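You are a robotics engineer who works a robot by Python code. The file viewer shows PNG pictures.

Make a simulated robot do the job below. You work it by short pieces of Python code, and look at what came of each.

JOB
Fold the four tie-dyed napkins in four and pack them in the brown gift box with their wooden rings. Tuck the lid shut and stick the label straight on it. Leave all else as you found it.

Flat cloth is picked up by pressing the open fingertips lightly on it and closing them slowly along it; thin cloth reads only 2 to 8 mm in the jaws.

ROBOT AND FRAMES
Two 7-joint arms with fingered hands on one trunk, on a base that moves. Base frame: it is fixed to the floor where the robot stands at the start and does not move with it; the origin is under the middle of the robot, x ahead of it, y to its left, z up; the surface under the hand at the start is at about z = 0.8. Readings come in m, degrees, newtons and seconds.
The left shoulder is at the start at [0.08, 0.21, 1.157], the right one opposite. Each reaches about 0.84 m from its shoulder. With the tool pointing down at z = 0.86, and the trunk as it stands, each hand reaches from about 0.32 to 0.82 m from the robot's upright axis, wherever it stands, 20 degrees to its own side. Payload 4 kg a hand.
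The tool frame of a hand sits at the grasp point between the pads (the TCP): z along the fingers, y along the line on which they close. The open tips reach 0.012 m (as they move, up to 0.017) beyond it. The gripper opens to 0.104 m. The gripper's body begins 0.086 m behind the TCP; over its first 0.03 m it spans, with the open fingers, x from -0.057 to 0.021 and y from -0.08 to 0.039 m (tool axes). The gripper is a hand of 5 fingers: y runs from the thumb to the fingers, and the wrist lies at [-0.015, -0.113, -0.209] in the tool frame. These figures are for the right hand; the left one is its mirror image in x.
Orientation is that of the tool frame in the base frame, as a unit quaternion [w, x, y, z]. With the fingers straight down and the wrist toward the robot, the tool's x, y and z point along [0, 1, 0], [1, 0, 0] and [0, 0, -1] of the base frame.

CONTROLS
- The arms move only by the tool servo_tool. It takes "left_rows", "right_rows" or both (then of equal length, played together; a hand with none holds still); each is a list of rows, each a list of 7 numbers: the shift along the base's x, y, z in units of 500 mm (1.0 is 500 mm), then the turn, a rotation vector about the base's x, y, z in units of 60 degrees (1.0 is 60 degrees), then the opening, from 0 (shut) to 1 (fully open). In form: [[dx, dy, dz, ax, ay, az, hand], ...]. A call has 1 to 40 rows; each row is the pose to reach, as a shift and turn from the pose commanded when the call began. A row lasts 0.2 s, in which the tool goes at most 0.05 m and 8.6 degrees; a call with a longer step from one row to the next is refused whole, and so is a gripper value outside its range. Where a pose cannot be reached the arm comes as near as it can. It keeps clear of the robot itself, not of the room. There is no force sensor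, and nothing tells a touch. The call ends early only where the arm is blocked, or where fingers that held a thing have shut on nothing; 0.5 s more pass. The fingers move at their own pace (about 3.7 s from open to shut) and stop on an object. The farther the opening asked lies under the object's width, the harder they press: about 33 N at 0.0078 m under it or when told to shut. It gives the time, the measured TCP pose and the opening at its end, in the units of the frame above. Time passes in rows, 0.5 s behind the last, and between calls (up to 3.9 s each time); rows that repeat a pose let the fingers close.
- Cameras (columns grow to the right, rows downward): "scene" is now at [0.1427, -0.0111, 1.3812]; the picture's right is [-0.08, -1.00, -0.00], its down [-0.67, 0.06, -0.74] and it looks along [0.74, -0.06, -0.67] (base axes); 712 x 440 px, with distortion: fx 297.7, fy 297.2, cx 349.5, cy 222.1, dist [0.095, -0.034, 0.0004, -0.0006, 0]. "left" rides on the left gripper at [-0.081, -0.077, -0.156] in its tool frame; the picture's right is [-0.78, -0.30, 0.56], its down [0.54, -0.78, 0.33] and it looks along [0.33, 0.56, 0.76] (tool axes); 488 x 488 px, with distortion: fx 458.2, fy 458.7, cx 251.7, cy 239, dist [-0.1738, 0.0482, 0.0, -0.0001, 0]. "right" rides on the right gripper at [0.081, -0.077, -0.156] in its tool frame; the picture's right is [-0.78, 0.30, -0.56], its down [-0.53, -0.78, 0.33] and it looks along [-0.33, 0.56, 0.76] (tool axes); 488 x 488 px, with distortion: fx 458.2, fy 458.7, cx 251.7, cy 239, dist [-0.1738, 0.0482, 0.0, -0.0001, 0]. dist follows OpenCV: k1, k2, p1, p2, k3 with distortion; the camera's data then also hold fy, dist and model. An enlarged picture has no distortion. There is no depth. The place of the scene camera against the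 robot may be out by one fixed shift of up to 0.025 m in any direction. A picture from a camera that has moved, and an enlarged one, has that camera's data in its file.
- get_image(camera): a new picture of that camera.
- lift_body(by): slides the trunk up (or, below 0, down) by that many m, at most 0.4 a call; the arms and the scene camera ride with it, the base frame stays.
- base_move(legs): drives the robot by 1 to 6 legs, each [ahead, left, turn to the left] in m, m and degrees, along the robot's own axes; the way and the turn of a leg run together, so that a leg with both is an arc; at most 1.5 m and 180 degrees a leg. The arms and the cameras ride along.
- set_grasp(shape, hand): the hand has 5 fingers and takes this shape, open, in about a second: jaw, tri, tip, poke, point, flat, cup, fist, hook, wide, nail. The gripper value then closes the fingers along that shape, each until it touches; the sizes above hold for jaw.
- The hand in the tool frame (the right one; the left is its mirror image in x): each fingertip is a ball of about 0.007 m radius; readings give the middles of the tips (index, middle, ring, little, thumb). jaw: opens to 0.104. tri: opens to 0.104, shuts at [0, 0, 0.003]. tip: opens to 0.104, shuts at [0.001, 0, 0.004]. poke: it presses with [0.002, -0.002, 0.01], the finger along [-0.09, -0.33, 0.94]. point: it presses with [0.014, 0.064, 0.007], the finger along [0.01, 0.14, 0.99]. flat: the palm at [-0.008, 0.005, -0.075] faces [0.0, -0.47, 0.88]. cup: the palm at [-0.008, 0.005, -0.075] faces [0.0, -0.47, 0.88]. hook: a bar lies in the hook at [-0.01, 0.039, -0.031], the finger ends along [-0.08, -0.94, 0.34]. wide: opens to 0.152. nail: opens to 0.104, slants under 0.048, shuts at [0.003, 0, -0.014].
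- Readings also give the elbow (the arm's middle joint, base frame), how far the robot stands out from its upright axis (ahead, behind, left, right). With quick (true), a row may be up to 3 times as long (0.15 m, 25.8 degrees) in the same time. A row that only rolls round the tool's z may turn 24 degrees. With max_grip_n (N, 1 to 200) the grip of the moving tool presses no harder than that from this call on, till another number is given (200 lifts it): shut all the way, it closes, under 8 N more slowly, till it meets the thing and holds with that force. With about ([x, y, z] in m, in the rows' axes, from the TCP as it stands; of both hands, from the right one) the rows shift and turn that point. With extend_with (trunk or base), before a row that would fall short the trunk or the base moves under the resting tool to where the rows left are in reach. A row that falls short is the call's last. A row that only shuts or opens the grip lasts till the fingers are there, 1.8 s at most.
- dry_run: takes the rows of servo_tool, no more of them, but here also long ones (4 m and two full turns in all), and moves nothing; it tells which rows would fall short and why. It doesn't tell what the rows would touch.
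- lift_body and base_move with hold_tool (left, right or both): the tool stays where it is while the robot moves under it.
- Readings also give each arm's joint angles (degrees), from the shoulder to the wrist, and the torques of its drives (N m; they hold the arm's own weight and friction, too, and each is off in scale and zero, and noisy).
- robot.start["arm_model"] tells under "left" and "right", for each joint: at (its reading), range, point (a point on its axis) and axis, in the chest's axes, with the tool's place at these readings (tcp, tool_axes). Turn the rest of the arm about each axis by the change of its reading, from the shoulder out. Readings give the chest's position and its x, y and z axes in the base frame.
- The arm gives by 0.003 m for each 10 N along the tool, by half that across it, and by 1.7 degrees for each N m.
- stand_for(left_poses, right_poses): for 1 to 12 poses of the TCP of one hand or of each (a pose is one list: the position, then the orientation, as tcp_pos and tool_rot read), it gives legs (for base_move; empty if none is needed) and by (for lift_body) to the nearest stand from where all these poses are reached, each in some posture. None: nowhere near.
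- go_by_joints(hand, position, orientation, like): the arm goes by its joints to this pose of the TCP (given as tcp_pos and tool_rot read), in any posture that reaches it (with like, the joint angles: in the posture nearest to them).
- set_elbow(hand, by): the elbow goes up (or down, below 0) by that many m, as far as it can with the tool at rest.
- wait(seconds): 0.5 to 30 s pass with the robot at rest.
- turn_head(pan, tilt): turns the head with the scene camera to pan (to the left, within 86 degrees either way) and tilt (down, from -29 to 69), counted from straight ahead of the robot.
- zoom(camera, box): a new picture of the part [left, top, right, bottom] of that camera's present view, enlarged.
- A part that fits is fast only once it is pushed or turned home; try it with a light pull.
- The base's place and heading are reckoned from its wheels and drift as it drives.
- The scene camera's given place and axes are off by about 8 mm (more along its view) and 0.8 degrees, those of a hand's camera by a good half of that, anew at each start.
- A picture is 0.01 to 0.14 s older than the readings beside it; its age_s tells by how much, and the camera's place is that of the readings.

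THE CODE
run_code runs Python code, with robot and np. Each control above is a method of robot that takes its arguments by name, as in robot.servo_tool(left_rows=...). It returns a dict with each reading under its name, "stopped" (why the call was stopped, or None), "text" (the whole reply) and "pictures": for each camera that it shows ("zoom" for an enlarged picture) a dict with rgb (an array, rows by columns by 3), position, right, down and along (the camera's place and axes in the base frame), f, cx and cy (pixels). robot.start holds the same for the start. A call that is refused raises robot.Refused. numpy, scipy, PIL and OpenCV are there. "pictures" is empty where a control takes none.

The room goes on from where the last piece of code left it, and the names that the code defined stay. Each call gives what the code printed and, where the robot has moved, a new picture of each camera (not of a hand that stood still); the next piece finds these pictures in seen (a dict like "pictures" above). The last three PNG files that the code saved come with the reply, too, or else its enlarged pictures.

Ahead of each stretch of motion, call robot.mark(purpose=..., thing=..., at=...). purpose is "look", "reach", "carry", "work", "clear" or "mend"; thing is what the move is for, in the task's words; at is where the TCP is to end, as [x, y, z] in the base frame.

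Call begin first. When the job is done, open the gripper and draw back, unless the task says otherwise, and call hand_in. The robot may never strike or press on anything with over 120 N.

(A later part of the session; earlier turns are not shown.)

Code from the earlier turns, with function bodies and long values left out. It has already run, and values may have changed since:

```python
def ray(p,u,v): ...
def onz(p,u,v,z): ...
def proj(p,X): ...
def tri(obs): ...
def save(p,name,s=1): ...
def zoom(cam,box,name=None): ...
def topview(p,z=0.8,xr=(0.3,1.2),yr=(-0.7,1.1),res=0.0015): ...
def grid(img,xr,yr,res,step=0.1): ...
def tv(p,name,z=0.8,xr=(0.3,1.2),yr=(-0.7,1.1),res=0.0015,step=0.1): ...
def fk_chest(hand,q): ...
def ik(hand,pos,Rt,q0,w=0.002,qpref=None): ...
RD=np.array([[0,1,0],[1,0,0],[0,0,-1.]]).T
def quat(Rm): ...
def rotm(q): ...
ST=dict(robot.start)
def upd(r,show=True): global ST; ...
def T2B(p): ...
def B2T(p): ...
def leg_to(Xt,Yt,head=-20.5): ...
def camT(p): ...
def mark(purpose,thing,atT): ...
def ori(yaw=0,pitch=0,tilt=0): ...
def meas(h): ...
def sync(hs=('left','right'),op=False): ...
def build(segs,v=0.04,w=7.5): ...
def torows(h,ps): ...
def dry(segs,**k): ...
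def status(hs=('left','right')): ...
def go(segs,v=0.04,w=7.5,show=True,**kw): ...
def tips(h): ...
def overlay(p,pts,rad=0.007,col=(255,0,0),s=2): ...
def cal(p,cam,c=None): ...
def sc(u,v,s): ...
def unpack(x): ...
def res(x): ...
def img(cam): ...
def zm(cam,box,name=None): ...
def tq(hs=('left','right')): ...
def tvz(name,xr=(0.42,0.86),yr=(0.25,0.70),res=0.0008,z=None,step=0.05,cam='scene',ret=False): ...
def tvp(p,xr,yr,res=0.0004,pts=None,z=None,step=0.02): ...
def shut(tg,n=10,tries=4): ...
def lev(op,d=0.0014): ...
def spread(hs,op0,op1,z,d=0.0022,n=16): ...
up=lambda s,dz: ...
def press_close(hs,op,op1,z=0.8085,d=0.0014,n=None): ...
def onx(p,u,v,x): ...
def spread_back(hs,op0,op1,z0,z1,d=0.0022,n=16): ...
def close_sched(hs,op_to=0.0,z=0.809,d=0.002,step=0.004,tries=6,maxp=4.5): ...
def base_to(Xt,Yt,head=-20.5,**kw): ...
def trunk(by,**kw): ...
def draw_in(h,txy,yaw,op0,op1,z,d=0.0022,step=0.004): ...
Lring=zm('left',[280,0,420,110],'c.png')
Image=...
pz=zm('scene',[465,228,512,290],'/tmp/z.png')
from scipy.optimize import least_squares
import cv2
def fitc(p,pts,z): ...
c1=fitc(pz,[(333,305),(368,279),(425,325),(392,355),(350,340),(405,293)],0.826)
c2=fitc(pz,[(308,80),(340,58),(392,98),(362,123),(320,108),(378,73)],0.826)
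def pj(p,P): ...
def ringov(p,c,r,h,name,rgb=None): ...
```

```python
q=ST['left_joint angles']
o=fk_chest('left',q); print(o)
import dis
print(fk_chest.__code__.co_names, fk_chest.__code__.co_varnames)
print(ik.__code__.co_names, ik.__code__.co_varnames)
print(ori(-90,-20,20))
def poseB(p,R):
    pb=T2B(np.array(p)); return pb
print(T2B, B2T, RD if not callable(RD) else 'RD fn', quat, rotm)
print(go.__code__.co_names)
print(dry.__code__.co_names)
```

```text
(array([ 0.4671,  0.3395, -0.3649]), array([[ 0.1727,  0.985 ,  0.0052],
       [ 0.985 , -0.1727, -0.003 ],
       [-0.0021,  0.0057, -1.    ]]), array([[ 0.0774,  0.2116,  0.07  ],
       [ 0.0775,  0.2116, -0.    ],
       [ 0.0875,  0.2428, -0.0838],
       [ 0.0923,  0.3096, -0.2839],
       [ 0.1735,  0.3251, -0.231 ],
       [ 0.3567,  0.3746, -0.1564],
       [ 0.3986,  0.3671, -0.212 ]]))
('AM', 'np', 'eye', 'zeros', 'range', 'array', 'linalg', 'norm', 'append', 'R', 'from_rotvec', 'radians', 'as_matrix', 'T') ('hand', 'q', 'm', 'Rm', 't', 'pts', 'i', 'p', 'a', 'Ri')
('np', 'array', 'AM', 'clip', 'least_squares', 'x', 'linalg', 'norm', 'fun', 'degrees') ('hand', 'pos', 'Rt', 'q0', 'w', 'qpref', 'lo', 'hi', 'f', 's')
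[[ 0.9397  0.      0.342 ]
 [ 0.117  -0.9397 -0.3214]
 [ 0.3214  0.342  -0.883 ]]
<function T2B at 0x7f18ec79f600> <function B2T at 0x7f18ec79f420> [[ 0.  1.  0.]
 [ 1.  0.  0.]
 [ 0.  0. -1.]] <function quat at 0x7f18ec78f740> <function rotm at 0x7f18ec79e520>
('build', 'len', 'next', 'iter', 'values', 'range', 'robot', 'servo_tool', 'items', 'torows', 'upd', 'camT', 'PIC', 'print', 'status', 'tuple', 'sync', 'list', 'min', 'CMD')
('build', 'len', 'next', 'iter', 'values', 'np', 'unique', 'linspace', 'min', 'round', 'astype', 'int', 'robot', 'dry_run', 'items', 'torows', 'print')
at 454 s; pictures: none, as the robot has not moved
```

```python
from scipy.spatial import cKDTree
from scipy.spatial.transform import Rotation as Rot
def obstacle():
    P=[]
    for y in np.arange(-0.13,0.342,0.006):
        for z in np.arange(0.8,1.175,0.006):
            ok=False
            if z<=0.9: ok=-0.068<=y<=0.27
            elif z<=1.08:
                ext=0.075*min(1,np.sqrt(max(0,1-((0.98-z)/0.08)**2)) if z<0.98 else 1)
                ok=-0.057-ext<=y<=0.262+ext
            else: ok=-0.057<=y<=0.262
            if ok: P.append((0.742,y,z))
    for x in np.arange(0.54,0.742,0.006):
        for z in np.arange(0.8,0.9,0.006):
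            P.append((x,0.268,z)); P.append((x,-0.068,z))
    for y in np.arange(-0.068,0.27,0.006):
        for z in np.arange(0.8,0.9,0.006): P.append((0.54,y,z))
    return np.array(P)
OB=cKDTree(obstacle())
def handspheres(hand,op=0.07):
    S=[]
    h=op/2+0.008
    for x in (0.006,-0.011,-0.028,-0.045):
        dz=-0.015 if x<-0.04 else 0
        for (y,z,r) in ((h,0.003+dz,0.008),(h+0.008,-0.02+dz,0.01),(max(h+0.006,0.035),-0.045,0.012),(0.028,-0.075,0.013),(0.0,-0.1,0.014),(0.025,-0.1,0.014),(-0.035,-0.11,0.016),(-0.062,-0.11,0.016)):
            S.append((x,y,z,r))
    for (y,z,r) in ((-h,0.003,0.008),(-h-0.004,-0.025,0.012),(-0.045,-0.06,0.018),(-0.05,-0.085,0.022)):
        S.append((0,y,z,r))
    for t in np.linspace(0,1,5):
        S.append((-0.015,-0.045-0.068*t,-0.125-0.084*t,0.04))
    S.append((0.088,-0.088,-0.171,0.036))
    for t in (0.33,0.66): S.append((0.088-0.09*t,-0.088,-0.175,0.015))
    S=np.array(S)
    if hand=='left': S[:,0]*=-1
    return S
def chestT(bx,by,hd,cz):
    a=np.radians(hd); Rc=np.array([[np.cos(a),-np.sin(a),0],[np.sin(a),np.cos(a),0],[0,0,1]])
    return np.array([bx+0.004*np.cos(a),by,cz]),Rc
def armspheres(hand,q,st):
    pc,Rc=chestT(*st); t,Rm,pts=fk_chest(hand,q); pts=pts@Rc.T+pc
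    S=[]
    for t in np.linspace(0,1,7): S.append(list(pts[1]+(pts[3]-pts[1])*t)+[0.062])
    for t in np.linspace(0,1,7): S.append(list(pts[3]+(pts[5]-pts[3])*t)+[0.055-0.012*t])
    for t in (0.5,1): S.append(list(pts[5]+(pts[6]-pts[5])*t)+[0.04])
    return np.array(S),pts
def clear_hand(hand,p,Rt,op=0.07,tree=None):
    S=handspheres(hand,op); C=S[:,:3]@Rt.T+np.array(p)
    d=(tree or OB).query(C)[0]-S[:,3]
    return d.min(),(C[:,2]-S[:,3]).min()-0.8012
def clear_arm(hand,q,st,tree=None):
    S,pts=armspheres(hand,q,st)
    return ((tree or OB).query(S[:,:3])[0]-S[:,3]).min(),(S[:,2]-S[:,3]).min()-0.8012,pts
def ikT(hand,p,Rt,st,q0,**kw):
    pc,Rc=chestT(*st)
    return ik(hand,Rc.T@(np.array(p)-pc),Rc.T@Rt,q0,**kw)
st=(0.1201,0.1827,0.2,1.3458)
print(ikT('left',meas('left')[0],meas('left')[1],st,[60,20,-50,90,30,-70,-20]))
for name,p in (('A',(0.81,0.18,0.816)),('B',(0.825,0.098,0.816))):
    print(name)
    for yaw in (-80,-90,-100,-110,-120,-135):
        print(yaw,[ (pi,ti,)+tuple(np.round(clear_hand('left',p,ori(yaw,pi,ti)),3)) for pi in (0,-20) for ti in (0,-15,-25)])
```

```text
(array([ 68.2969,  19.2982, -47.0759,  99.1644,  31.5667, -78.5046, -25.7615]), np.float64(6.26917773706849e-08), np.float64(4.4689858119872325e-05))
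A
-80 [(0, 0, np.float64(-0.01), np.float64(0.004)), (0, -15, np.float64(-0.023), np.float64(-0.003)), (0, -25, np.float64(0.009), np.float64(-0.008)), (-20, 0, np.float64(-0.001), np.float64(-0.011)), (-20, -15, np.float64(-0.033), np.float64(-0.011)), (-20, -25, np.float64(-0.001), np.float64(-0.01))]
-90 [(0, 0, np.float64(-0.016), np.float64(0.004)), (0, -15, np.float64(-0.009), np.float64(-0.003)), (0, -25, np.float64(0.025), np.float64(-0.008)), (-20, 0, np.float64(-0.016), np.float64(-0.011)), (-20, -15, np.float64(-0.009), np.float64(-0.011)), (-20, -25, np.float64(0.025), np.float64(-0.01))]
-100 [(0, 0, np.float64(-0.032), np.float64(0.004)), (0, -15, np.float64(0.007), np.float64(-0.003)), (0, -25, np.float64(0.04), np.float64(-0.008)), (-20, 0, np.float64(-0.026), np.float64(-0.011)), (-20, -15, np.float64(0.017), np.float64(-0.011)), (-20, -25, np.float64(0.046), np.float64(-0.01))]
-110 [(0, 0, np.float64(-0.02), np.float64(0.004)), (0, -15, np.float64(0.024), np.float64(-0.003)), (0, -25, np.float64(0.039), np.float64(-0.008)), (-20, 0, np.float64(0.001), np.float64(-0.011)), (-20, -15, np.float64(0.04), np.float64(-0.011)), (-20, -25, np.float64(0.04), np.float64(-0.01))]
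-120 [(0, 0, np.float64(-0.0), np.float64(0.004)), (0, -15, np.float64(0.032), np.float64(-0.003)), (0, -25, np.float64(0.033), np.float64(-0.008)), (-20, 0, np.float64(0.029), np.float64(-0.011)), (-20, -15, np.float64(0.034), np.float64(-0.011)), (-20, -25, np.float64(0.034), np.float64(-0.01))]
-135 [(0, 0, np.float64(0.017), np.float64(0.004)), (0, -15, np.float64(0.022), np.float64(-0.003)), (0, -25, np.float64(0.024), np.float64(-0.008)), (-20, 0, np.float64(0.025), np.float64(-0.011)), (-20, -15, np.float64(0.027), np.float64(-0.011)), (-20, -25, np.float64(0.027), np.float64(-0.01))]
B
-80 [(0, 0, np.float64(-0.017), np.float64(0.004)), (0, -15, np.float64(-0.008), np.float64(-0.003)), (0, -25, np.float64(0.024), np.float64(-0.008)), (-20, 0, np.float64(-0.013), np.float64(-0.011)), (-20, -15, np.float64(-0.019), np.float64(-0.011)), (-20, -25, np.float64(0.014), np.float64(-0.01))]
-90 [(0, 0, np.float64(-0.031), np.float64(0.004)), (0, -15, np.float64(0.006), np.float64(-0.003)), (0, -25, np.float64(0.04), np.float64(-0.008)), (-20, 0, np.float64(-0.03), np.float64(-0.011)), (-20, -15, np.float64(0.006), np.float64(-0.011)), (-20, -25, np.float64(0.04), np.float64(-0.01))]
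-100 [(0, 0, np.float64(-0.024), np.float64(0.004)), (0, -15, np.float64(0.022), np.float64(-0.003)), (0, -25, np.float64(0.055), np.float64(-0.008)), (-20, 0, np.float64(-0.015), np.float64(-0.011)), (-20, -15, np.float64(0.032), np.float64(-0.011)), (-20, -25, np.float64(0.061), np.float64(-0.01))]
-110 [(0, 0, np.float64(-0.006), np.float64(0.004)), (0, -15, np.float64(0.039), np.float64(-0.003)), (0, -25, np.float64(0.054), np.float64(-0.008)), (-20, 0, np.float64(0.013), np.float64(-0.011)), (-20, -15, np.float64(0.055), np.float64(-0.011)), (-20, -25, np.float64(0.055), np.float64(-0.01))]
-120 [(0, 0, np.float64(0.015), np.float64(0.004)), (0, -15, np.float64(0.047), np.float64(-0.003)), (0, -25, np.float64(0.048), np.float64(-0.008)), (-20, 0, np.float64(0.041), np.float64(-0.011)), (-20, -15, np.float64(0.049), np.float64(-0.011)), (-20, -25, np.float64(0.049), np.float64(-0.01))]
-135 [(0, 0, np.float64(0.032), np.float64(0.004)), (0, -15, np.float64(0.037), np.float64(-0.003)), (0, -25, np.float64(0.039), np.float64(-0.008)), (-20, 0, np.float64(0.04), np.float64(-0.011)), (-20, -15, np.float64(0.041), np.float64(-0.011)), (-20, -25, np.float64(0.042), np.float64(-0.01))]
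at 454 s; pictures: none, as the robot has not moved
```

```python
AMr=np.array(robot.start['arm_model']['left']['range'])
def swivels(hand,p,Rt,st,seeds):
    out=[]
    for q0 in seeds:
        q,e1,e2=ikT(hand,p,Rt,st,q0)
        if e1<0.002 and e2<0.5:
            ca,zt,pts=clear_arm(hand,q,st)
            marg=min((q-AMr[:,0]).min(),(AMr[:,1]-q).min())
            out.append((round(ca,3),round(marg),np.round(q).astype(int).tolist(),np.round(pts[3],2).tolist()))
    return out
seeds=[[20,60,-90,50,100,-40,-60],[30,35,-50,50,100,-40,-60],[10,80,-110,40,130,-40,-90]]
targets={'A':((0.81,0.18,0.816),ori(-115,-10,-10)),'B':((0.825,0.098,0.816),ori(-115,-10,-10)),'G':((0.99,0.125,0.81),ori(-75,-15,0))}
import time; t0=time.time()
for st in [(0.2,0.5,-45,1.25),(0.22,0.45,-45,1.2),(0.22,0.45,-65,1.2),(0.24,0.4,-45,1.2),(0.25,0.35,-35,1.2),(0.25,0.45,-60,1.2),(0.28,0.3,0,1.2)]:
    print(st)
    for k,(p,Rt) in targets.items():
        print('  ',k,swivels('left',p,Rt,st,seeds)[:3])
print(time.time()-t0)
def poseq(p,Rt):
    a=np.radians(-20.5); Rz=np.array([[np.cos(a),-np.sin(a),0],[np.sin(a),np.cos(a),0],[0,0,1]])
    x=Rot.from_matrix(Rz@Rt).as_quat()
    return list(Rz@np.array(p))+[x[3],x[0],x[1],x[2]]
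print(poseq(*meas('left')[:2]),ST['left_tcp_pos'],ST['left_tool_rot'])
r=robot.stand_for(left_poses=[poseq(*t) for t in targets.values()]); print(r['text'])
```

```text
(0.2, 0.5, -45, 1.25)
   A []
   B []
   G []
(0.22, 0.45, -45, 1.2)
   A [(np.float64(0.032), 14, [26, 67, -74, 16, 118, -79, -90], [0.69, 0.47, 1.08]), (np.float64(0.026), 14, [25, 65, -54, 16, 98, -81, -89], [0.68, 0.47, 1.06]), (np.float64(0.035), 14, [26, 71, -100, 16, 144, -76, -93], [0.7, 0.47, 1.11])]
   B []
   G []
(0.22, 0.45, -65, 1.2)
   A [(np.float64(0.047), 38, [67, 63, -81, 43, 114, -77, -83], [0.71, 0.5, 1.06]), (np.float64(0.032), 30, [64, 55, -58, 43, 93, -85, -81], [0.69, 0.48, 1.02]), (np.float64(0.056), 19, [66, 74, -109, 43, 145, -68, -91], [0.74, 0.49, 1.12])]
   B [(np.float64(-0.02), 14, [45, 67, -74, 16, 117, -78, -90], [0.71, 0.39, 1.08]), (np.float64(-0.026), 14, [44, 65, -53, 16, 97, -81, -89], [0.7, 0.39, 1.06]), (np.float64(-0.017), 14, [46, 71, -100, 16, 144, -75, -92], [0.72, 0.39, 1.11])]
   G [(np.float64(0.025), 14, [54, 65, -69, 16, 117, -46, -78], [0.71, 0.43, 1.07]), (np.float64(0.016), 14, [52, 63, -49, 16, 97, -49, -77], [0.7, 0.43, 1.05]), (np.float64(0.029), 14, [54, 69, -96, 16, 146, -43, -82], [0.73, 0.44, 1.09])]
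(0.24, 0.4, -45, 1.2)
   A [(np.float64(0.05), 37, [43, 63, -80, 39, 115, -76, -83], [0.71, 0.5, 1.06]), (np.float64(0.038), 33, [40, 57, -59, 39, 95, -82, -81], [0.69, 0.49, 1.03]), (np.float64(0.057), 20, [42, 73, -107, 39, 144, -68, -89], [0.74, 0.5, 1.12])]
   B [(np.float64(-0.034), 2, [17, 69, -72, 4, 119, -80, -93], [0.7, 0.38, 1.09]), (np.float64(-0.035), 2, [16, 69, -52, 4, 99, -80, -93], [0.7, 0.38, 1.08]), (np.float64(-0.033), 2, [17, 70, -97, 4, 144, -79, -94], [0.71, 0.38, 1.1])]
   G [(np.float64(0.02), 6, [27, 67, -68, 8, 121, -46, -81], [0.71, 0.43, 1.08]), (np.float64(0.014), 6, [26, 66, -48, 8, 101, -47, -81], [0.71, 0.42, 1.07]), (np.float64(0.021), 6, [27, 69, -93, 8, 147, -45, -83], [0.72, 0.43, 1.09])]
(0.25, 0.35, -35, 1.2)
   A [(np.float64(0.044), 36, [34, 64, -80, 38, 115, -77, -85], [0.71, 0.49, 1.06]), (np.float64(0.032), 32, [31, 58, -60, 38, 96, -83, -83], [0.69, 0.48, 1.03]), (np.float64(0.051), 21, [33, 73, -106, 38, 143, -70, -91], [0.73, 0.49, 1.12])]
   B [(np.float64(-0.039), 2, [9, 69, -72, 4, 119, -81, -95], [0.7, 0.37, 1.09]), (np.float64(-0.038), 2, [8, 69, -52, 4, 99, -81, -94], [0.69, 0.37, 1.08]), (np.float64(-0.038), 2, [9, 70, -97, 4, 144, -80, -95], [0.7, 0.37, 1.1])]
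   G [(np.float64(0.005), 2, [17, 68, -67, 4, 122, -49, -85], [0.71, 0.41, 1.08]), (np.float64(0.002), 2, [17, 67, -47, 4, 102, -49, -84], [0.7, 0.41, 1.07]), (np.float64(0.007), 2, [17, 69, -92, 4, 148, -48, -85], [0.71, 0.41, 1.09])]
(0.25, 0.45, -60, 1.2)
   A [(np.float64(0.064), 43, [63, 62, -83, 50, 113, -72, -78], [0.74, 0.52, 1.06]), (np.float64(0.047), 33, [60, 52, -60, 50, 92, -82, -76], [0.71, 0.5, 1.01]), (np.float64(0.073), 19, [62, 74, -111, 50, 145, -62, -87], [0.76, 0.51, 1.13])]
   B [(np.float64(0.012), 25, [43, 65, -76, 27, 116, -73, -83], [0.74, 0.43, 1.07]), (np.float64(0.0), 25, [40, 61, -55, 27, 96, -78, -82], [0.72, 0.42, 1.05]), (np.float64(0.017), 20, [43, 72, -103, 27, 144, -69, -87], [0.75, 0.42, 1.11])]
   G [(np.float64(0.055), 27, [53, 63, -73, 29, 112, -40, -68], [0.74, 0.47, 1.06]), (np.float64(0.041), 27, [50, 58, -52, 29, 91, -45, -67], [0.72, 0.46, 1.03]), (np.float64(0.064), 20, [53, 70, -101, 29, 144, -35, -75], [0.76, 0.47, 1.1])]
(0.28, 0.3, 0, 1.2)
   A []
   B []
   G []
6.815408945083618
[np.float64(0.7345), np.float64(0.2812), np.float64(0.9795), np.float64(0.002000556231959477), np.float64(0.868241404670413), np.float64(0.4961379455259503), np.float64(0.0)] [0.7345, 0.2812, 0.9795] [0.002, 0.868, 0.496, 0.0]
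legs: [[0.375, 0.0, 0.0]]
by: -0.1
at 454 s; pictures: scene
```

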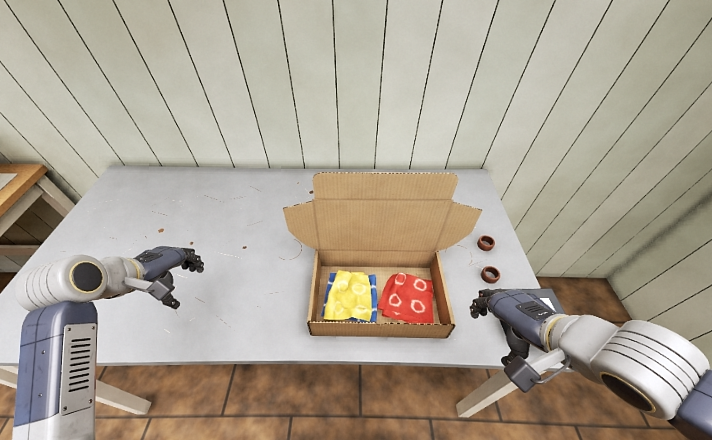

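```python
mark('look','room between robot and table',list(meas('left')[0]))
r=robot.turn_head(pan=0,tilt=69); upd(r)
p69=r['pictures']['scene']
print({k:(np.round(v,3) if k!='rgb' else None) for k,v in p69.items() if k in('position','along','down')})
```

```text
t 455.4 stopped None
  left [0.7348, 0.2812, 0.9795] [0.002, 0.868, 0.496, 0.001] open 0.0707 q [72.6, 21.4, -52.8, 99.0, 33.4, -77.2, -23.7] elb [0.372, 0.386, 1.062]
  right [0.4114, -0.239, 1.0206] [0.0, 0.739, 0.674, 0.0] open 0.0682 q [100.2, 74.2, -117.6, 129.1, 43.0, -46.0, 28.5] elb [0.013, -0.336, 1.273]
  base [0.1764, 0.129, -20.3] chest [0.1773, 0.1287, 1.3453] out [0.54, 0.27, 0.42, 0.57]
Traceback (most recent call last):
  File "code136", line 3, in <module>
    p69=r['pictures']['scene']
        ~~~~~~~~~~~~~^^^^^^^^^
KeyError: 'scene'
at 455 s; pictures: scene
```

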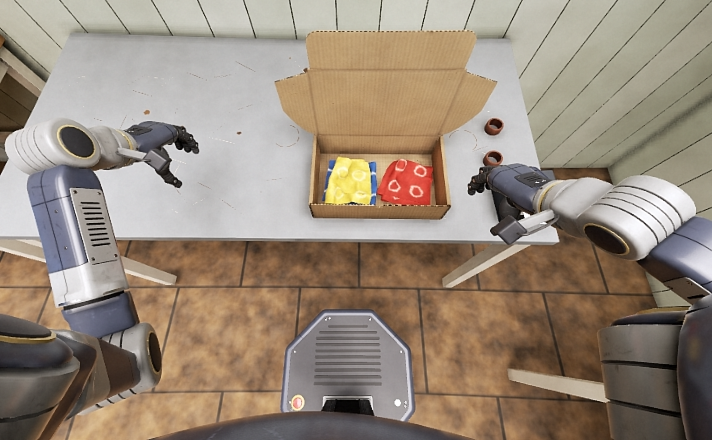

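```python
p69=img('scene')
print(np.round(p69['position'],3))
for z in (0.2,0.3):
    print(z,'base',[np.round(onz(p69,u,v,z),3) for u,v in [(323,310),(372,310),(286,350),(410,349),(281,405)]])
    print(z,'col',[np.round(onz(p69,u,v,z),3) for u,v in [(324,397),(372,397)]])
for z in (0.8,1.0,1.2,1.35):
    print(z,'col',[np.round(onz(p69,u,v,z),3) for u,v in [(330,399),(370,399)]],'chest',np.round(onz(p69,345,411,z),3))
print('legs',onz(p69,446,285,0),onz(p69,176,281,0),'other',onz(p69,510,373,0))
print('wall',onz(p69,608,168,0),onz(p69,660,310,0))
zm('scene',[270,295,430,440],'/tmp/z.png')
```

```text
[0.24  0.171 1.532]
0.2 base [array([0.366, 0.287, 0.2  ]), array([0.367, 0.078, 0.2  ]), array([0.214, 0.43 , 0.2  ]), array([ 0.218, -0.071,  0.2  ]), array([0.029, 0.431, 0.2  ])]
0.2 col [array([0.052, 0.27 , 0.2  ]), array([0.053, 0.087, 0.2  ])]
0.3 base [array([0.357, 0.279, 0.3  ]), array([0.357, 0.085, 0.3  ]), array([0.216, 0.411, 0.3  ]), array([ 0.22 , -0.053,  0.3  ]), array([0.044, 0.412, 0.3  ])]
0.3 col [array([0.066, 0.263, 0.3  ]), array([0.067, 0.094, 0.3  ])]
0.8 col [array([0.133, 0.213, 0.8  ]), array([0.133, 0.13 , 0.8  ])] chest [0.113 0.182 0.8  ]
1.0 col [array([0.162, 0.202, 1.   ]), array([0.162, 0.141, 1.   ])] chest [0.147 0.179 1.   ]
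1.2 col [array([0.191, 0.19 , 1.2  ]), array([0.191, 0.153, 1.2  ])] chest [0.182 0.176 1.2  ]
1.35 col [array([0.213, 0.182, 1.35 ]), array([0.213, 0.161, 1.35 ])] chest [0.208 0.174 1.35 ]
legs [ 0.5098 -0.3125  0.    ] [0.5335 1.0416 0.    ] other [ 0.127  -0.5419  0.    ]
wall [ 1.1841 -1.2892  0.    ] [ 0.4088 -1.283   0.    ]
at 455 s; pictures: z.png
```

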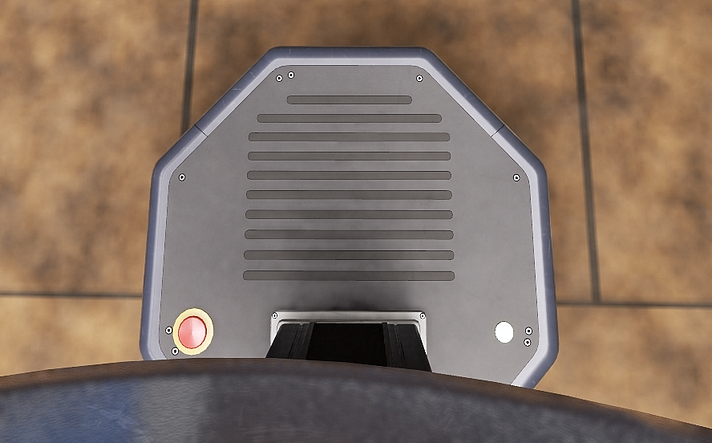

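```python
targets={'A':((0.81,0.18,0.816),ori(-118,-8,-8)),'B':((0.825,0.098,0.816),ori(-118,-8,-8)),'G':((1.0,0.125,0.81),ori(-80,-10,0)),
         'P':((0.68,0.20,0.835),ori(-60,0,0))}
for k,(p,Rt) in targets.items(): print(k,np.round(clear_hand('left',p,Rt),3))
res=[]
t0=time.time()
for hd in (-25,-40,-55):
  for bx in (0.31,0.35):
    for by in (0.36,0.44,0.52):
      for cz in (1.22,1.33):
        st=(bx,by,hd,cz); row=[]
        for k in 'BG':
            s=swivels('left',*targets[k],st,seeds[:1])
            row.append((float(s[0][0]),s[0][2][3]) if s else None)
        if all(row): print(st,row)
print(time.time()-t0)
```

```text
A [ 0.029 -0.002]
B [ 0.044 -0.002]
G [ 0.115 -0.01 ]
P [-0.009  0.023]
(0.35, 0.36, -25, 1.22) [(0.036, 31), (0.072, 23)]
(0.31, 0.36, -40, 1.22) [(0.037, 42), (0.069, 32)]
(0.31, 0.44, -40, 1.22) [(0.015, 15), (0.045, 4)]
(0.35, 0.36, -40, 1.22) [(0.066, 54), (0.105, 48)]
(0.35, 0.36, -40, 1.33) [(0.035, 29), (0.057, 17)]
(0.35, 0.44, -40, 1.22) [(0.058, 34), (0.107, 31)]
(0.31, 0.36, -55, 1.22) [(0.05, 59), (0.076, 48)]
(0.31, 0.36, -55, 1.33) [(0.021, 35), (0.035, 19)]
(0.31, 0.44, -55, 1.22) [(0.052, 43), (0.093, 36)]
(0.31, 0.52, -55, 1.22) [(0.027, 15), (0.071, 10)]
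(0.35, 0.36, -55, 1.22) [(0.069, 69), (0.089, 61)]
(0.35, 0.36, -55, 1.33) [(0.049, 48), (0.069, 38)]
(0.35, 0.44, -55, 1.22) [(0.081, 55), (0.123, 51)]
(0.35, 0.44, -55, 1.33) [(0.049, 30), (0.079, 22)]
(0.35, 0.52, -55, 1.22) [(0.068, 33), (0.122, 33)]
8.377457618713379
at 455 s; pictures: none, as the robot has not moved
```

```python
def Rz(a):
    a=np.radians(a); return np.array([[np.cos(a),-np.sin(a),0],[np.sin(a),np.cos(a),0],[0,0,1]])
def stand():
    x,y,h=ST['robot x, y, heading']; b=B2T(np.array([x,y,0.0])); return (b[0],b[1],h+20.5,ST['chest position'][2])
st0=stand(); print(st0)
st1=(0.335,0.42,-48,1.26)
pT=np.array([0.87,0.46,0.96]); RT=ori(-100,-8,-5)
rel=Rz(-st1[2])@(pT-np.array([st1[0],st1[1],st1[3]]))
p_now=Rz(st0[2])@rel+np.array([st0[0],st0[1],st0[3]]); R_now=Rz(st0[2]-st1[2])@RT
print(p_now)
sg=[dict(left=(p_now,R_now,0.065))]
d=dry(sg); print(d['text'][:200])
# clearance along a straight interpolation of the drive
for t in np.linspace(0,1,6):
    s=np.array(st0)+(np.array([st1[0],st1[1],st1[2],st0[3]])-np.array(st0))*t
    p=Rz(s[2])@rel+np.array([s[0],s[1],s[3]])
    relR=Rz(-st0[2])@(meas('right')[0]-np.array([st0[0],st0[1],st0[3]]))
    pr_=Rz(s[2])@relR+np.array([s[0],s[1],s[3]])
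    print(np.round(p,3),np.round(clear_hand('left',p,Rz(s[2]-st1[2])@RT),3),np.round(pr_,3),np.round(clear_hand('right',pr_,Rz(s[2]-st0[2])@meas('right')[1]),3))
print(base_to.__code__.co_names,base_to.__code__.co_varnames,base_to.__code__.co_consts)
```

```text
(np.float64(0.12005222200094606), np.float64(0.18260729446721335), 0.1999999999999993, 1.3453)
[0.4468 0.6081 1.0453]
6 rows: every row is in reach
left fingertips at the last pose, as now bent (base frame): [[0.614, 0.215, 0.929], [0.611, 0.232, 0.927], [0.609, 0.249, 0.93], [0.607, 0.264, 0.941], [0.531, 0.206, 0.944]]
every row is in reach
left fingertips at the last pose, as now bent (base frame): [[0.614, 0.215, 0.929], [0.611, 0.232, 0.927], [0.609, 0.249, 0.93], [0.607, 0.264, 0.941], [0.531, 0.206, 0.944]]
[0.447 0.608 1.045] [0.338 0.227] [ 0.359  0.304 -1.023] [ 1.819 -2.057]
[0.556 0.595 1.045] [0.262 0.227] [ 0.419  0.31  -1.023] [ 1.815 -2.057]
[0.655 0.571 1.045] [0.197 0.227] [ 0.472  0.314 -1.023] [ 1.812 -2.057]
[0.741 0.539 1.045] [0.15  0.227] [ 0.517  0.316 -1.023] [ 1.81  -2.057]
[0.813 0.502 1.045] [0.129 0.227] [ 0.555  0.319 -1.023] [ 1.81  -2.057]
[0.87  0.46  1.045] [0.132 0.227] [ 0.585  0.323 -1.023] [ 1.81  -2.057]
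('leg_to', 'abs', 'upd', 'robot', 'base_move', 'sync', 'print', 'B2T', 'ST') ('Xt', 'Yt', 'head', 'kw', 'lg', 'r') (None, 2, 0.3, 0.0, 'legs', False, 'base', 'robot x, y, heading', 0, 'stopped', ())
at 455 s; pictures: scene
```

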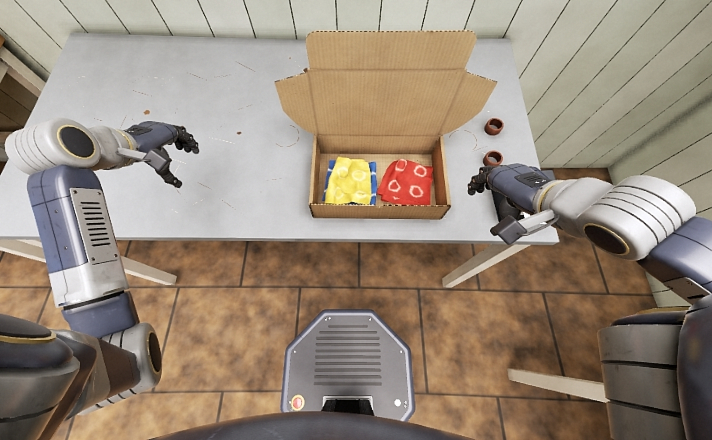

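```python
import types,builtins
def gl(co):
    s=set()
    for ins in dis.get_instructions(co):
        if ins.opname=='LOAD_GLOBAL' and not hasattr(builtins,ins.argval): s.add(ins.argval)
    for k in co.co_consts:
        if isinstance(k,types.CodeType): s|=gl(k)
    return s
G={}
for n,f in list(globals().items()):
    if isinstance(f,types.FunctionType) and f.__code__.co_filename.startswith('code'):
        for g in gl(f.__code__): G.setdefault(g,[]).append(n)
for g,v in sorted(G.items()):
    o_=globals().get(g)
    print(g,type(o_).__name__,getattr(getattr(o_,'__code__',None),'co_filename',''),v[:8])
```

```text
AM dict  ['fk_chest', 'ik']
AMr ndarray  ['swivels']
B2T function code7 ['camT', 'meas', 'status', 'base_to', 'stand']
CAL dict  ['cal']
CMD dict  ['sync', 'build', 'torows', 'status', 'go', 'shut', 'f']
Image module  ['save', 'ringov']
OB cKDTree  ['clear_hand', 'clear_arm']
OMAX dict  ['torows']
PIC dict  ['go']
R type  ['fk_chest', 'ik', 'quat', 'rotm', 'ori', 'build', 'torows', 'status']
RD ndarray  ['ori']
RT ndarray  ['T2B', 'B2T', 'meas']
Rot type  ['poseq']
ST dict  ['upd', 'leg_to', 'meas', 'sync', 'status', 'tips', 'tq', 'shut']
T2B function code7 ['leg_to', 'mark', 'torows', 'poseB']
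ZT float64  ['tvz', 'tvp']
_img function code7 ['img']
_zm function code7 ['zm']
armspheres function code134 ['clear_arm']
build function code9 ['dry', 'go']
builtins module  ['gl']
cal function code12 ['img', 'zm']
camT function code7 ['go', '_img', '_zm']
chestT function code134 ['armspheres', 'ikT']
clear_arm function code134 ['swivels']
cv2 module  ['ray', 'topview', 'grid', 'overlay', 'tvp', 'ringov']
dis module  ['gl']
fk_chest function code4 ['ik', 'armspheres']
gl function code140 ['gl']
go function code9 ['shut', 'close_sched', 'f']
grid function code3 ['tv', 'tvz', 'tvp']
handspheres function code134 ['clear_hand']
ik function code4 ['ikT']
ikT function code134 ['swivels']
img function code13 ['tvz']
leg_to function code7 ['base_to']
lev function code31 ['spread', 'press_close', 'spread_back', 'close_sched', 'draw_in']
meas function code9 ['sync', 'status', 'tips']
np module  ['ray', 'proj', 'tri', 'topview', 'grid', 'fk_chest', 'ik', 'T2B']
onz function code2 ['fitc']
ori function code9 ['spread', 'press_close', 'spread_back', 'close_sched', 'draw_in']
pj function code132 ['ringov']
proj function code2 ['topview', 'overlay', 'tvz', 'pj']
ray function code2 ['onz', 'tri', 'onx']
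robot Robot  ['zoom', 'mark', 'dry', 'go', '_img', 'base_to', 'trunk']
rotm function code5 ['meas']
save function code2 ['zoom', 'tv', 'tvz']
status function code9 ['go', 'shut', 'close_sched', 'f']
sync function code9 ['go', 'base_to', 'trunk']
topview function code3 ['tv', 'tvz', 'tvp']
torows function code9 ['dry', 'go']
types module  ['gl']
upd function code5 ['go', 'base_to', 'trunk']
zm function code13 ['tvz']
zoom function code2 ['_zm']
at 455 s; pictures: none, as the robot has not moved
```

```python
RT=Rz(-20.5)
print(T2B(np.array([0.5902,0.5205,0.9794])),ST['left_tcp_pos']); status()
print(np.round(meas('right')[1]-ori(15,0,0),3))
st0=stand()
RG=ori(-100,-8,-5)
rel=Rz(-st1[2])@(pT-np.array([st1[0],st1[1],st1[3]]))
p_now=Rz(st0[2])@rel+np.array([st0[0],st0[1],st0[3]]); R_now=Rz(st0[2]-st1[2])@RG
sg=[dict(left=(p_now,R_now,0.065))]
d=dry(sg)
for t in np.linspace(0,1,6):
    s=np.array(st0)+(np.array([st1[0],st1[1],st1[2],st0[3]])-np.array(st0))*t
    p=Rz(s[2])@rel+np.array([s[0],s[1],s[3]])
    relR=Rz(-st0[2])@(meas('right')[0]-np.array([st0[0],st0[1],st0[3]]))
    pr_=Rz(s[2])@relR+np.array([s[0],s[1],s[3]])
    print(np.round(p,3),np.round(clear_hand('left',p,Rz(s[2]-st1[2])@RG),3),np.round(pr_,3),np.round(clear_hand('right',pr_,Rz(s[2]-st0[2])@meas('right')[1]),3))
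print(leg_to(0.335,0.42,-68.5))
```

```text
[0.7351 0.2808 0.9794] [0.7348, 0.2812, 0.9795]
  left T [0.5898 0.5207 0.9795] err [-0.0004  0.0003  0.0001] rot err [ 0.1 -0.1  0. ] open 0.0707 q [72.6, 21.4, -52.8, 99.0, 33.4, -77.2, -23.7] elb [0.213 0.492 1.062]
  right T [ 0.469  -0.0798  1.0206] err [-0.001   0.0002  0.0006] rot err [0.  0.  0.2] open 0.0682 q [100.2, 74.2, -117.6, 129.1, 43.0, -46.0, 28.5] elb [ 0.13  -0.31   1.273]
[[-0.004 -0.001  0.   ]
 [-0.001  0.004  0.   ]
 [ 0.     0.     0.   ]]
6 rows: every row is in reach
left fingertips at the last pose, as now bent (base frame): [[0.639, 0.371, 1.048], [0.655, 0.376, 1.047], [0.672, 0.381, 1.049], [0.685, 0.388, 1.06], [0.619, 0.453, 1.037]]
[0.447 0.608 1.045] [0.338 0.227] [ 0.469 -0.08   1.021] [0.117 0.208]
[0.556 0.595 1.045] [0.262 0.227] [ 0.463 -0.087  1.021] [0.119 0.208]
[0.655 0.571 1.045] [0.197 0.227] [ 0.449 -0.085  1.021] [0.123 0.208]
[0.741 0.539 1.045] [0.15  0.227] [ 0.428 -0.073  1.021] [0.132 0.208]
[0.813 0.502 1.045] [0.129 0.227] [ 0.401 -0.05   1.021] [0.147 0.208]
[0.87  0.46  1.045] [0.132 0.227] [ 0.372 -0.015  1.021] [0.169 0.208]
[0.10336018088435463, 0.3132779016003562, -48.2]
at 455 s; pictures: scene
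```

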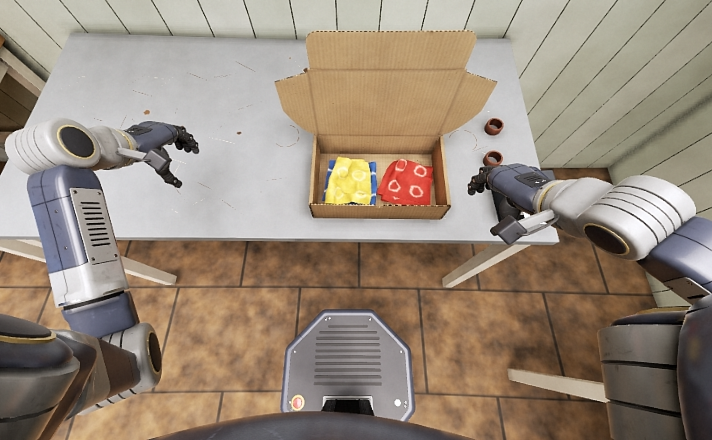

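```python
mark('reach','wooden ring',[0.87,0.46,0.96])
r=go(sg)
base_to(0.335,0.42,head=-68.5)
status(); print(stand())
```

```text
t 457.7 6 rows
  left T [0.4476 0.6087 1.046 ] err [0.0007 0.0006 0.0007] rot err [-0.  -0.1 -0.1] open 0.0663 q [91.0, 37.7, -43.1, 86.7, 76.8, -113.4, -72.5] elb [0.183 0.565 1.1  ]
base [0.3321 0.4171] -68.6 None
  left T [0.866  0.4611 1.0469] err [0. 0. 0.] rot err [0. 0. 0.] open 0.0663 q [91.1, 37.6, -43.1, 86.8, 76.8, -113.5, -72.5] elb [0.657 0.628 1.099]
  right T [ 0.3715 -0.0175  1.0206] err [0. 0. 0.] rot err [0. 0. 0.] open 0.0682 q [100.2, 74.1, -117.7, 129.1, 42.9, -45.9, 28.4] elb [-0.026  0.079  1.273]
(np.float64(0.3321496195067695), np.float64(0.41713766344158876), -48.099999999999994, 1.3458)
at 460 s; pictures: scene, right, left
```

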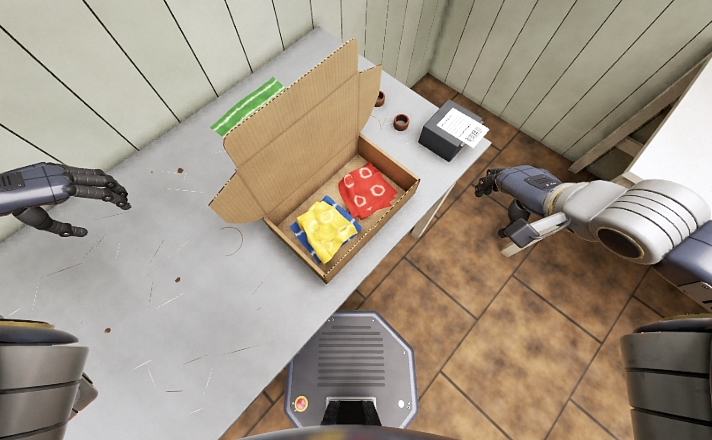

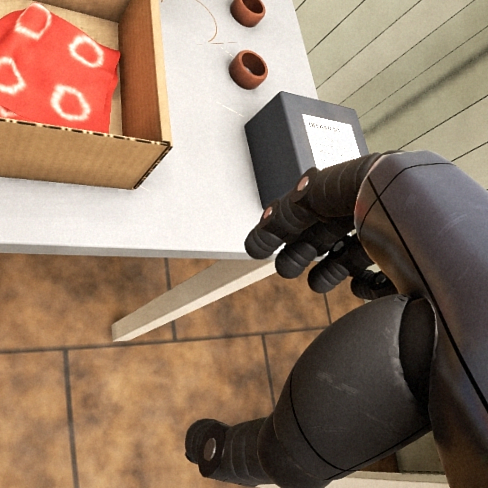

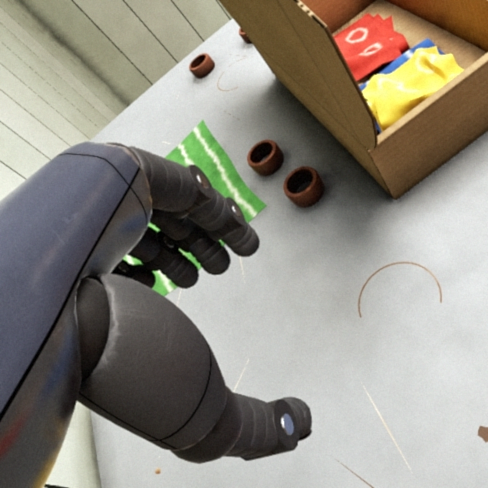

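```python
pl=zm('left',[170,90,420,230],'/tmp/z.png')
ps=zm('scene',[195,30,425,290],'/tmp/z2.png')
print(pl['rgb'].shape,ps['rgb'].shape)
```

```text
(488, 488, 3) (443, 712, 3)
at 460 s; pictures: z.png, z2.png
```

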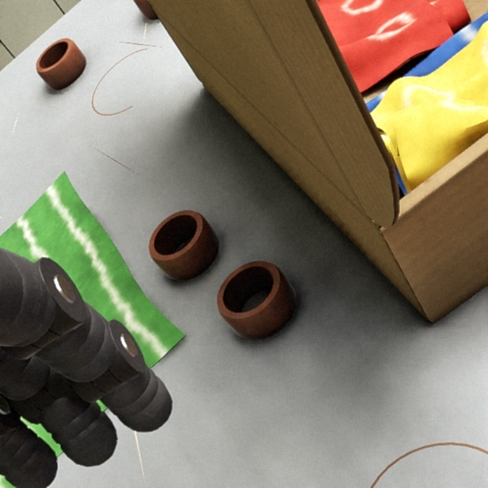

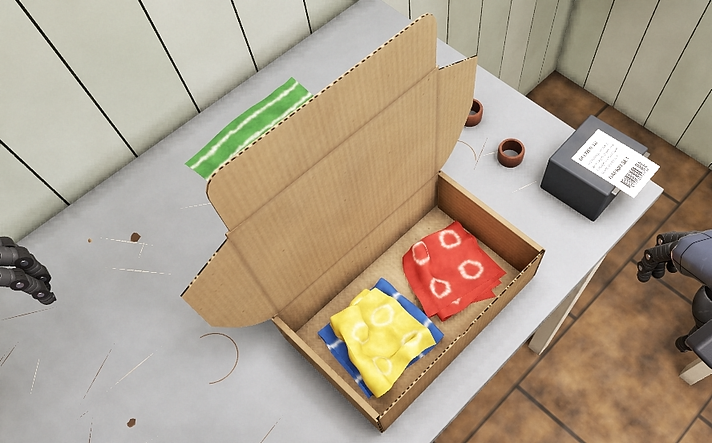

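```python
rA=fitc(pl,[(223,301),(250,266),(274,277),(262,302),(237,314),(231,281)],0.8242)
rB=fitc(pl,[(154,245),(180,215),(199,224),(188,247),(166,256),(161,228)],0.8242)
print('A',rA,'B',rB)
print('box BL',onz(pl,432,323,0.8012),'BR',onz(pl,203,88,0.8012))
print('green NL',onz(pl,185,336,0.802),'NR',onz(pl,64,171,0.802))
print('far right ring',onz(pl,54,55,0.8242))
print('scene: FL',onz(ps,383,432,0.8012),'FLtop',onz(ps,379,418,0.897),'FRtop',onz(ps,545,252,0.897),'BLtop',onz(ps,273,319,0.897))
print('green FL',onz(ps,186,165,0.802),'FR',onz(ps,291,77,0.802),'stain',onz(ps,135,237,0.8012),onz(ps,131,423,0.8012))
print('flap corner',onx(ps,181,297,0.742),onx(ps,226,237,0.742),onx(ps,215,325,0.742))
print('ringR',onz(ps,512,147,0.8242))
```

```text
A [0.8167 0.1753 0.0176] B [0.8324 0.0876 0.0181]
box BL [0.7491 0.2644 0.8012] BR [ 0.7445 -0.0715  0.8012]
green NL [0.8684 0.1494 0.802 ] NR [ 0.8791 -0.1136  0.802 ]
far right ring [ 0.8243 -0.2514  0.8242]
scene: FL [0.5324 0.2627 0.8012] FLtop [0.5309 0.2614 0.897 ] FRtop [ 0.5216 -0.062   0.897 ] BLtop [0.7267 0.2612 0.897 ]
green FL [1.1041 0.1611 0.802 ] FR [ 1.12   -0.0984  0.802 ] stain [1.0513 0.3072 0.8012] [0.8046 0.4934 0.8012]
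flap corner [0.742  0.3229 1.0426] [0.742  0.2494 1.0716] [0.742  0.3188 0.9564]
ringR [ 0.701  -0.2311  0.8242]
at 460 s; pictures: none, as the robot has not moved
```

```python
OB=cKDTree(obstacle()+np.array([0.004,0,0]))
def predict(hand,segs,q0=None,st=None,n=4,op=0.065):
    st=st or stand(); q=np.array(q0 if q0 is not None else ST[hand+'_joint angles'],float)
    p,Rm=meas(hand)[:2]; out=[]
    for s in segs:
        p1,R1=np.array(s[hand][0],float),s[hand][1]
        rv=Rot.from_matrix(R1@Rm.T).as_rotvec(); w=[]
        for t in np.linspace(0,1,n+1)[1:]:
            pp=p+(p1-p)*t; RR=Rot.from_rotvec(rv*t).as_matrix()@Rm
            q,e1,e2=ikT(hand,pp,RR,st,q)
            w.append((clear_hand(hand,pp,RR,op)[0],clear_arm(hand,q,st)[0],e1))
        w=np.array(w); print(np.round(p1,3),'hand',round(w[:,0].min(),3),'arm',round(w[:,1].min(),3),'err',round(w[:,2].max(),4),np.round(q))
        p,Rm=p1,R1
def clr(hand):
    p,Rm=meas(hand)[:2]
    print(hand,'clear hand',np.round(clear_hand(hand,p,Rm,ST[hand+'_opening']),3),'arm',np.round(clear_arm(hand,ST[hand+'_joint angles'],stand())[:2],3))
mark('reach','wooden ring',[0.817,0.175,0.818])
trunk(-0.09); status()
RA=ori(-122,-6,-6)
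sg=[dict(left=([0.84,0.27,0.90],ori(-115,-7,-6),0.064)),dict(left=([0.82,0.18,0.865],RA,0.064))]
predict('left',sg)
d=dry(sg)
```

```text
chest z 1.2553 None
  left T [0.8681 0.4617 0.957 ] err [0. 0. 0.] rot err [0. 0. 0.] open 0.0663 q [91.0, 37.8, -43.1, 86.9, 77.0, -113.5, -72.3] elb [0.658 0.628 1.009]
  right T [ 0.3733 -0.0163  0.9312] err [0. 0. 0.] rot err [0. 0. 0.] open 0.0682 q [100.2, 74.1, -117.5, 129.2, 43.0, -46.1, 28.4] elb [-0.025  0.079  1.182]
[0.84 0.27 0.9 ] hand 0.061 arm 0.107 err 0.0 [ 63.  37. -52.  79.  73. -96. -69.]
[0.82  0.18  0.865] hand 0.035 arm 0.053 err 0.0 [ 46.  42. -53.  66.  75. -86. -71.]
9 rows: every row is in reach
left fingertips at the last pose, as now bent (base frame): [[0.796, -0.137, 0.865], [0.805, -0.151, 0.863], [0.815, -0.164, 0.865], [0.825, -0.178, 0.876], [0.862, -0.094, 0.856]]
at 462 s; pictures: scene, right, left
```

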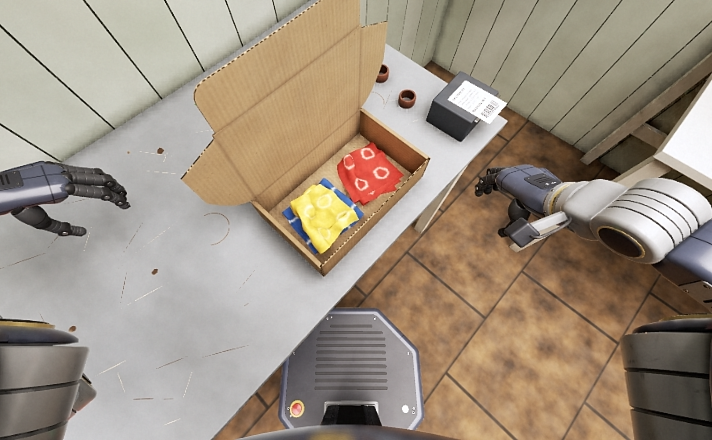

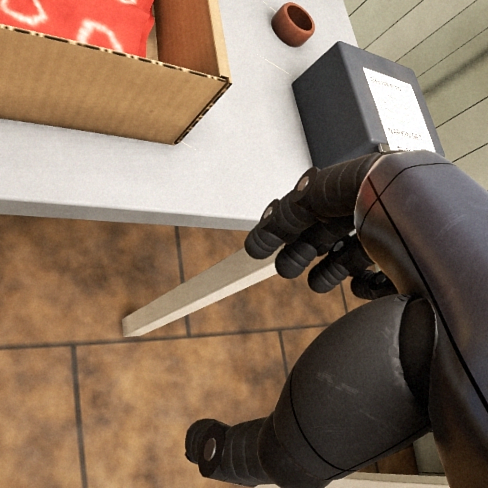

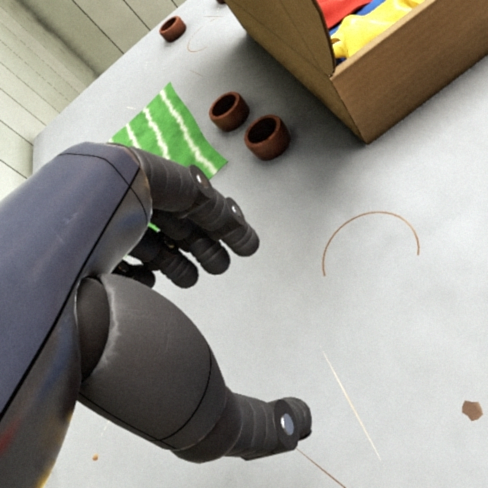

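```python
r=go(sg[:1]); clr('left')
if clear_arm('left',ST['left_joint angles'],stand())[0]>0.07 and not r['stopped']:
    r=go(sg[1:]); clr('left')
pl=img('left')
T=tips('left').copy(); print(T); 
Image.fromarray(tvp(pl,(0.73,0.90),(0.05,0.26),res=0.0003,z=0.8242,pts=T)).save('/tmp/t.png')
```

```text
t 463.8 6 rows
  left T [0.8392 0.2703 0.8989] err [-0.0008  0.0003 -0.0011] rot err [0.  0.1 0. ] open 0.0652 q [64.2, 38.2, -53.9, 78.7, 75.0, -94.4, -69.1] elb [0.706 0.566 1.013]
left clear hand [0.06  0.082] arm [0.109 0.149]
t 464.9 3 rows
  left T [0.8191 0.179  0.8638] err [-0.0009 -0.001  -0.0012] rot err [-0.1  0.1  0.1] open 0.0652 q [46.3, 42.6, -55.3, 65.5, 76.7, -84.3, -71.6] elb [0.736 0.512 1.028]
left clear hand [0.035 0.047] arm [0.055 0.164]
[[0.7939 0.1495 0.8645]
 [0.8076 0.1398 0.8621]
 [0.8202 0.1307 0.8654]
 [0.8352 0.121  0.8762]
 [0.8394 0.2126 0.8564]]
at 465 s; pictures: scene, left, t.png
```

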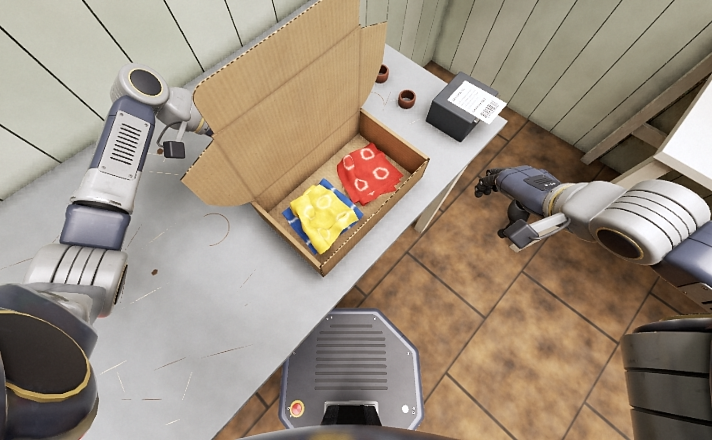

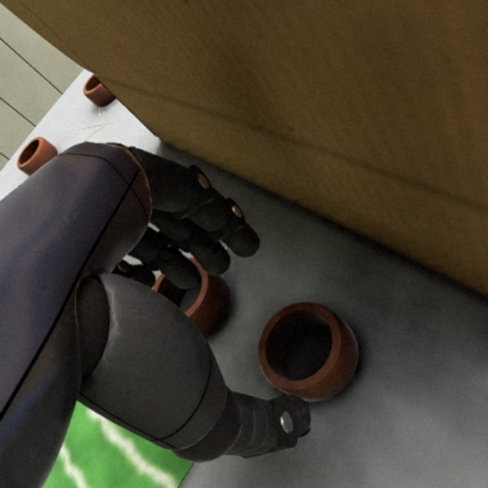

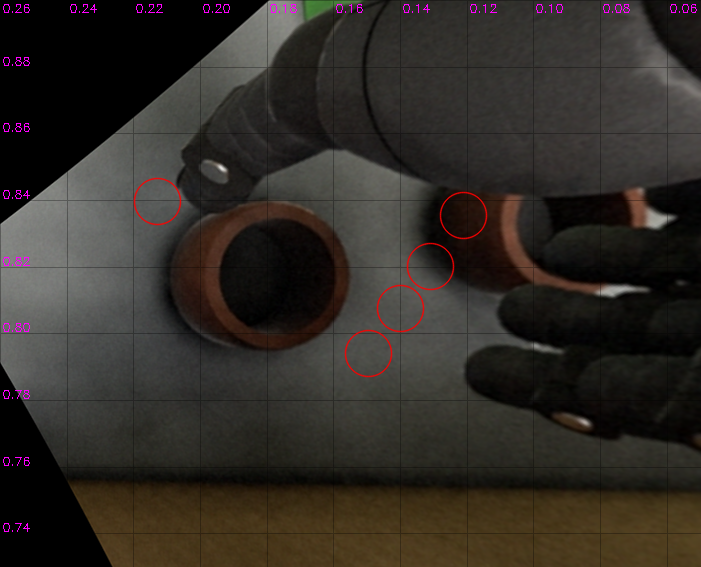

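```python
RA=ori(-122,-3,-5)
pA=[0.8165,0.1772,0.8175]
print(clear_hand('left',pA,RA,0.064))
r=go([dict(left=(pA,RA,0.062),n=3),dict(left=(pA,RA,0.039),n=1),dict(left=(pA,RA,0.039),n=1)])
print(tips('left'))
mark('carry','wooden ring',[0.685,0.185,0.835])
r=go([dict(left=([0.822,0.185,0.85],RA,0.039),n=2)])
```

```text
(np.float64(0.024355115611111464), np.float64(0.003222073406641268))
t 467.6 5 rows
  left T [0.8159 0.1775 0.8167] err [-0.0006  0.0003 -0.0008] rot err [-0.1 -0.1 -0. ] open 0.0393 q [44.5, 39.9, -56.8, 61.4, 72.5, -79.2, -74.9] elb [0.727 0.507 1.019]
[[0.7951 0.1568 0.8151]
 [0.8101 0.1489 0.8139]
 [0.8269 0.1445 0.815 ]
 [0.8412 0.1354 0.8256]
 [0.8302 0.2008 0.8117]]
t 468.5 2 rows
  left T [0.8219 0.1851 0.8491] err [-0.0001  0.0001 -0.0009] rot err [-0.1 -0.2 -0. ] open 0.0395 q [47.0, 42.0, -57.4, 65.9, 73.7, -82.7, -71.5] elb [0.734 0.515 1.027]
at 468 s; pictures: scene, left
```

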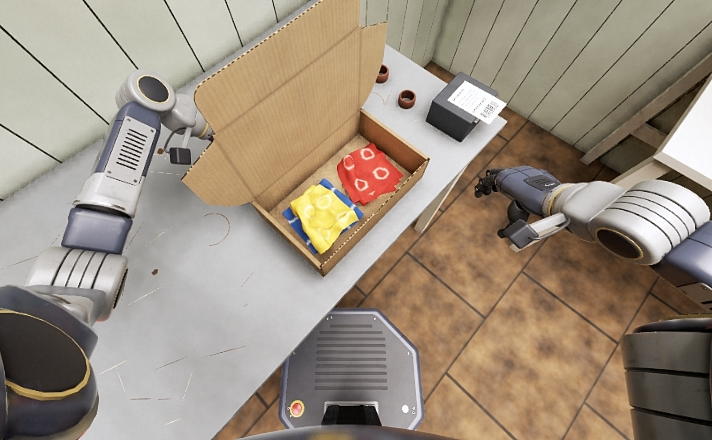

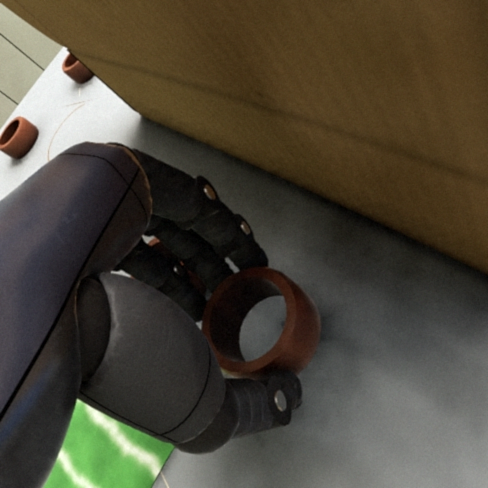

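```python
def ringpath(yp,op,yawp=-35):
    W=[([0.845,0.32,0.895],ori(-112,-8,-5)),([0.81,0.42,0.915],ori(-98,-18,0)),([0.74,0.44,0.925],ori(-92,-22,0)),([0.66,0.41,0.935],ori(-86,-22,0)),([0.635,0.30,0.945],ori(-68,-12,0)),
       ([0.65,yp+0.02,0.935],ori(yawp-8,-4,-3)),([0.655,yp,0.87],ori(yawp,-3,-4))]
    return [dict(left=(p_,R_,op)) for p_,R_ in W]
sg=ringpath(0.14,0.036)
predict('left',sg+[dict(left=([0.655,0.14,0.83],ori(-35,-3,-4),0.036))],op=0.045)
d=dry(sg)
print(clear_hand('left',[0.655,0.195,0.83],ori(-35,-3,-4),0.06),clear_hand('left',[0.655,0.195,0.83],ori(-45,-3,-4),0.06))
pl=zm('left',[190,250,340,400],'/tmp/z.png')
```

```text
[0.845 0.32  0.895] hand 0.032 arm 0.072 err 0.0 [ 75.  35. -55.  82.  74. -98. -73.]
[0.81  0.42  0.915] hand 0.06 arm 0.134 err 0.0 [ 105.   16.  -48.   98.   71. -111.  -82.]
[0.74  0.44  0.925] hand 0.062 arm 0.166 err 0.0213 [ -18.  -24.   78.  111.   85. -103.  -81.]
[0.66  0.41  0.935] hand 0.058 arm 0.177 err 0.0 [ 11. -43.  46. 128.  88. -86. -83.]
[0.635 0.3   0.945] hand 0.039 arm 0.111 err 0.0 [ 25. -46. -12. 144.  23. -61. -44.]
[0.65  0.16  0.935] hand 0.027 arm 0.099 err 0.0 [ 71. -41. -82. 120. -39. -66.  -1.]
[0.655 0.14  0.87 ] hand 0.023 arm 0.096 err 0.0 [ 71. -41. -76. 107. -44. -54.  13.]
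[0.655 0.14  0.83 ] hand 0.023 arm 0.062 err 0.0 [ 69. -39. -72. 101. -43. -48.  16.]
21 rows: left hand would fall short: row 8, 9, 10, 11, 12, 13, 14, 15, 16, 17, 18, 19, 20, 21 (row 8: joint 1, 6 at its end (1 is at the shoulder); short by 0.017 m and 2.0 degrees; another posture of the arm reaches the last pose; with extend_with the robot looks for a place from which the rows are in reach)
left fingertips at the last pose, as now bent (base frame): [[0.672, -0.124, 0.867], [0.686, -0.114, 0.865], [0.697, -0.101, 0.867], [0.711, -0.092, 0.879], [0.645, -0.075, 0.864]]
(np.float64(0.017360135682169146), np.float64(0.015822642892571515)) (np.float64(0.012371099934364367), np.float64(0.015822642892571515))
at 468 s; pictures: scene, z.png
```

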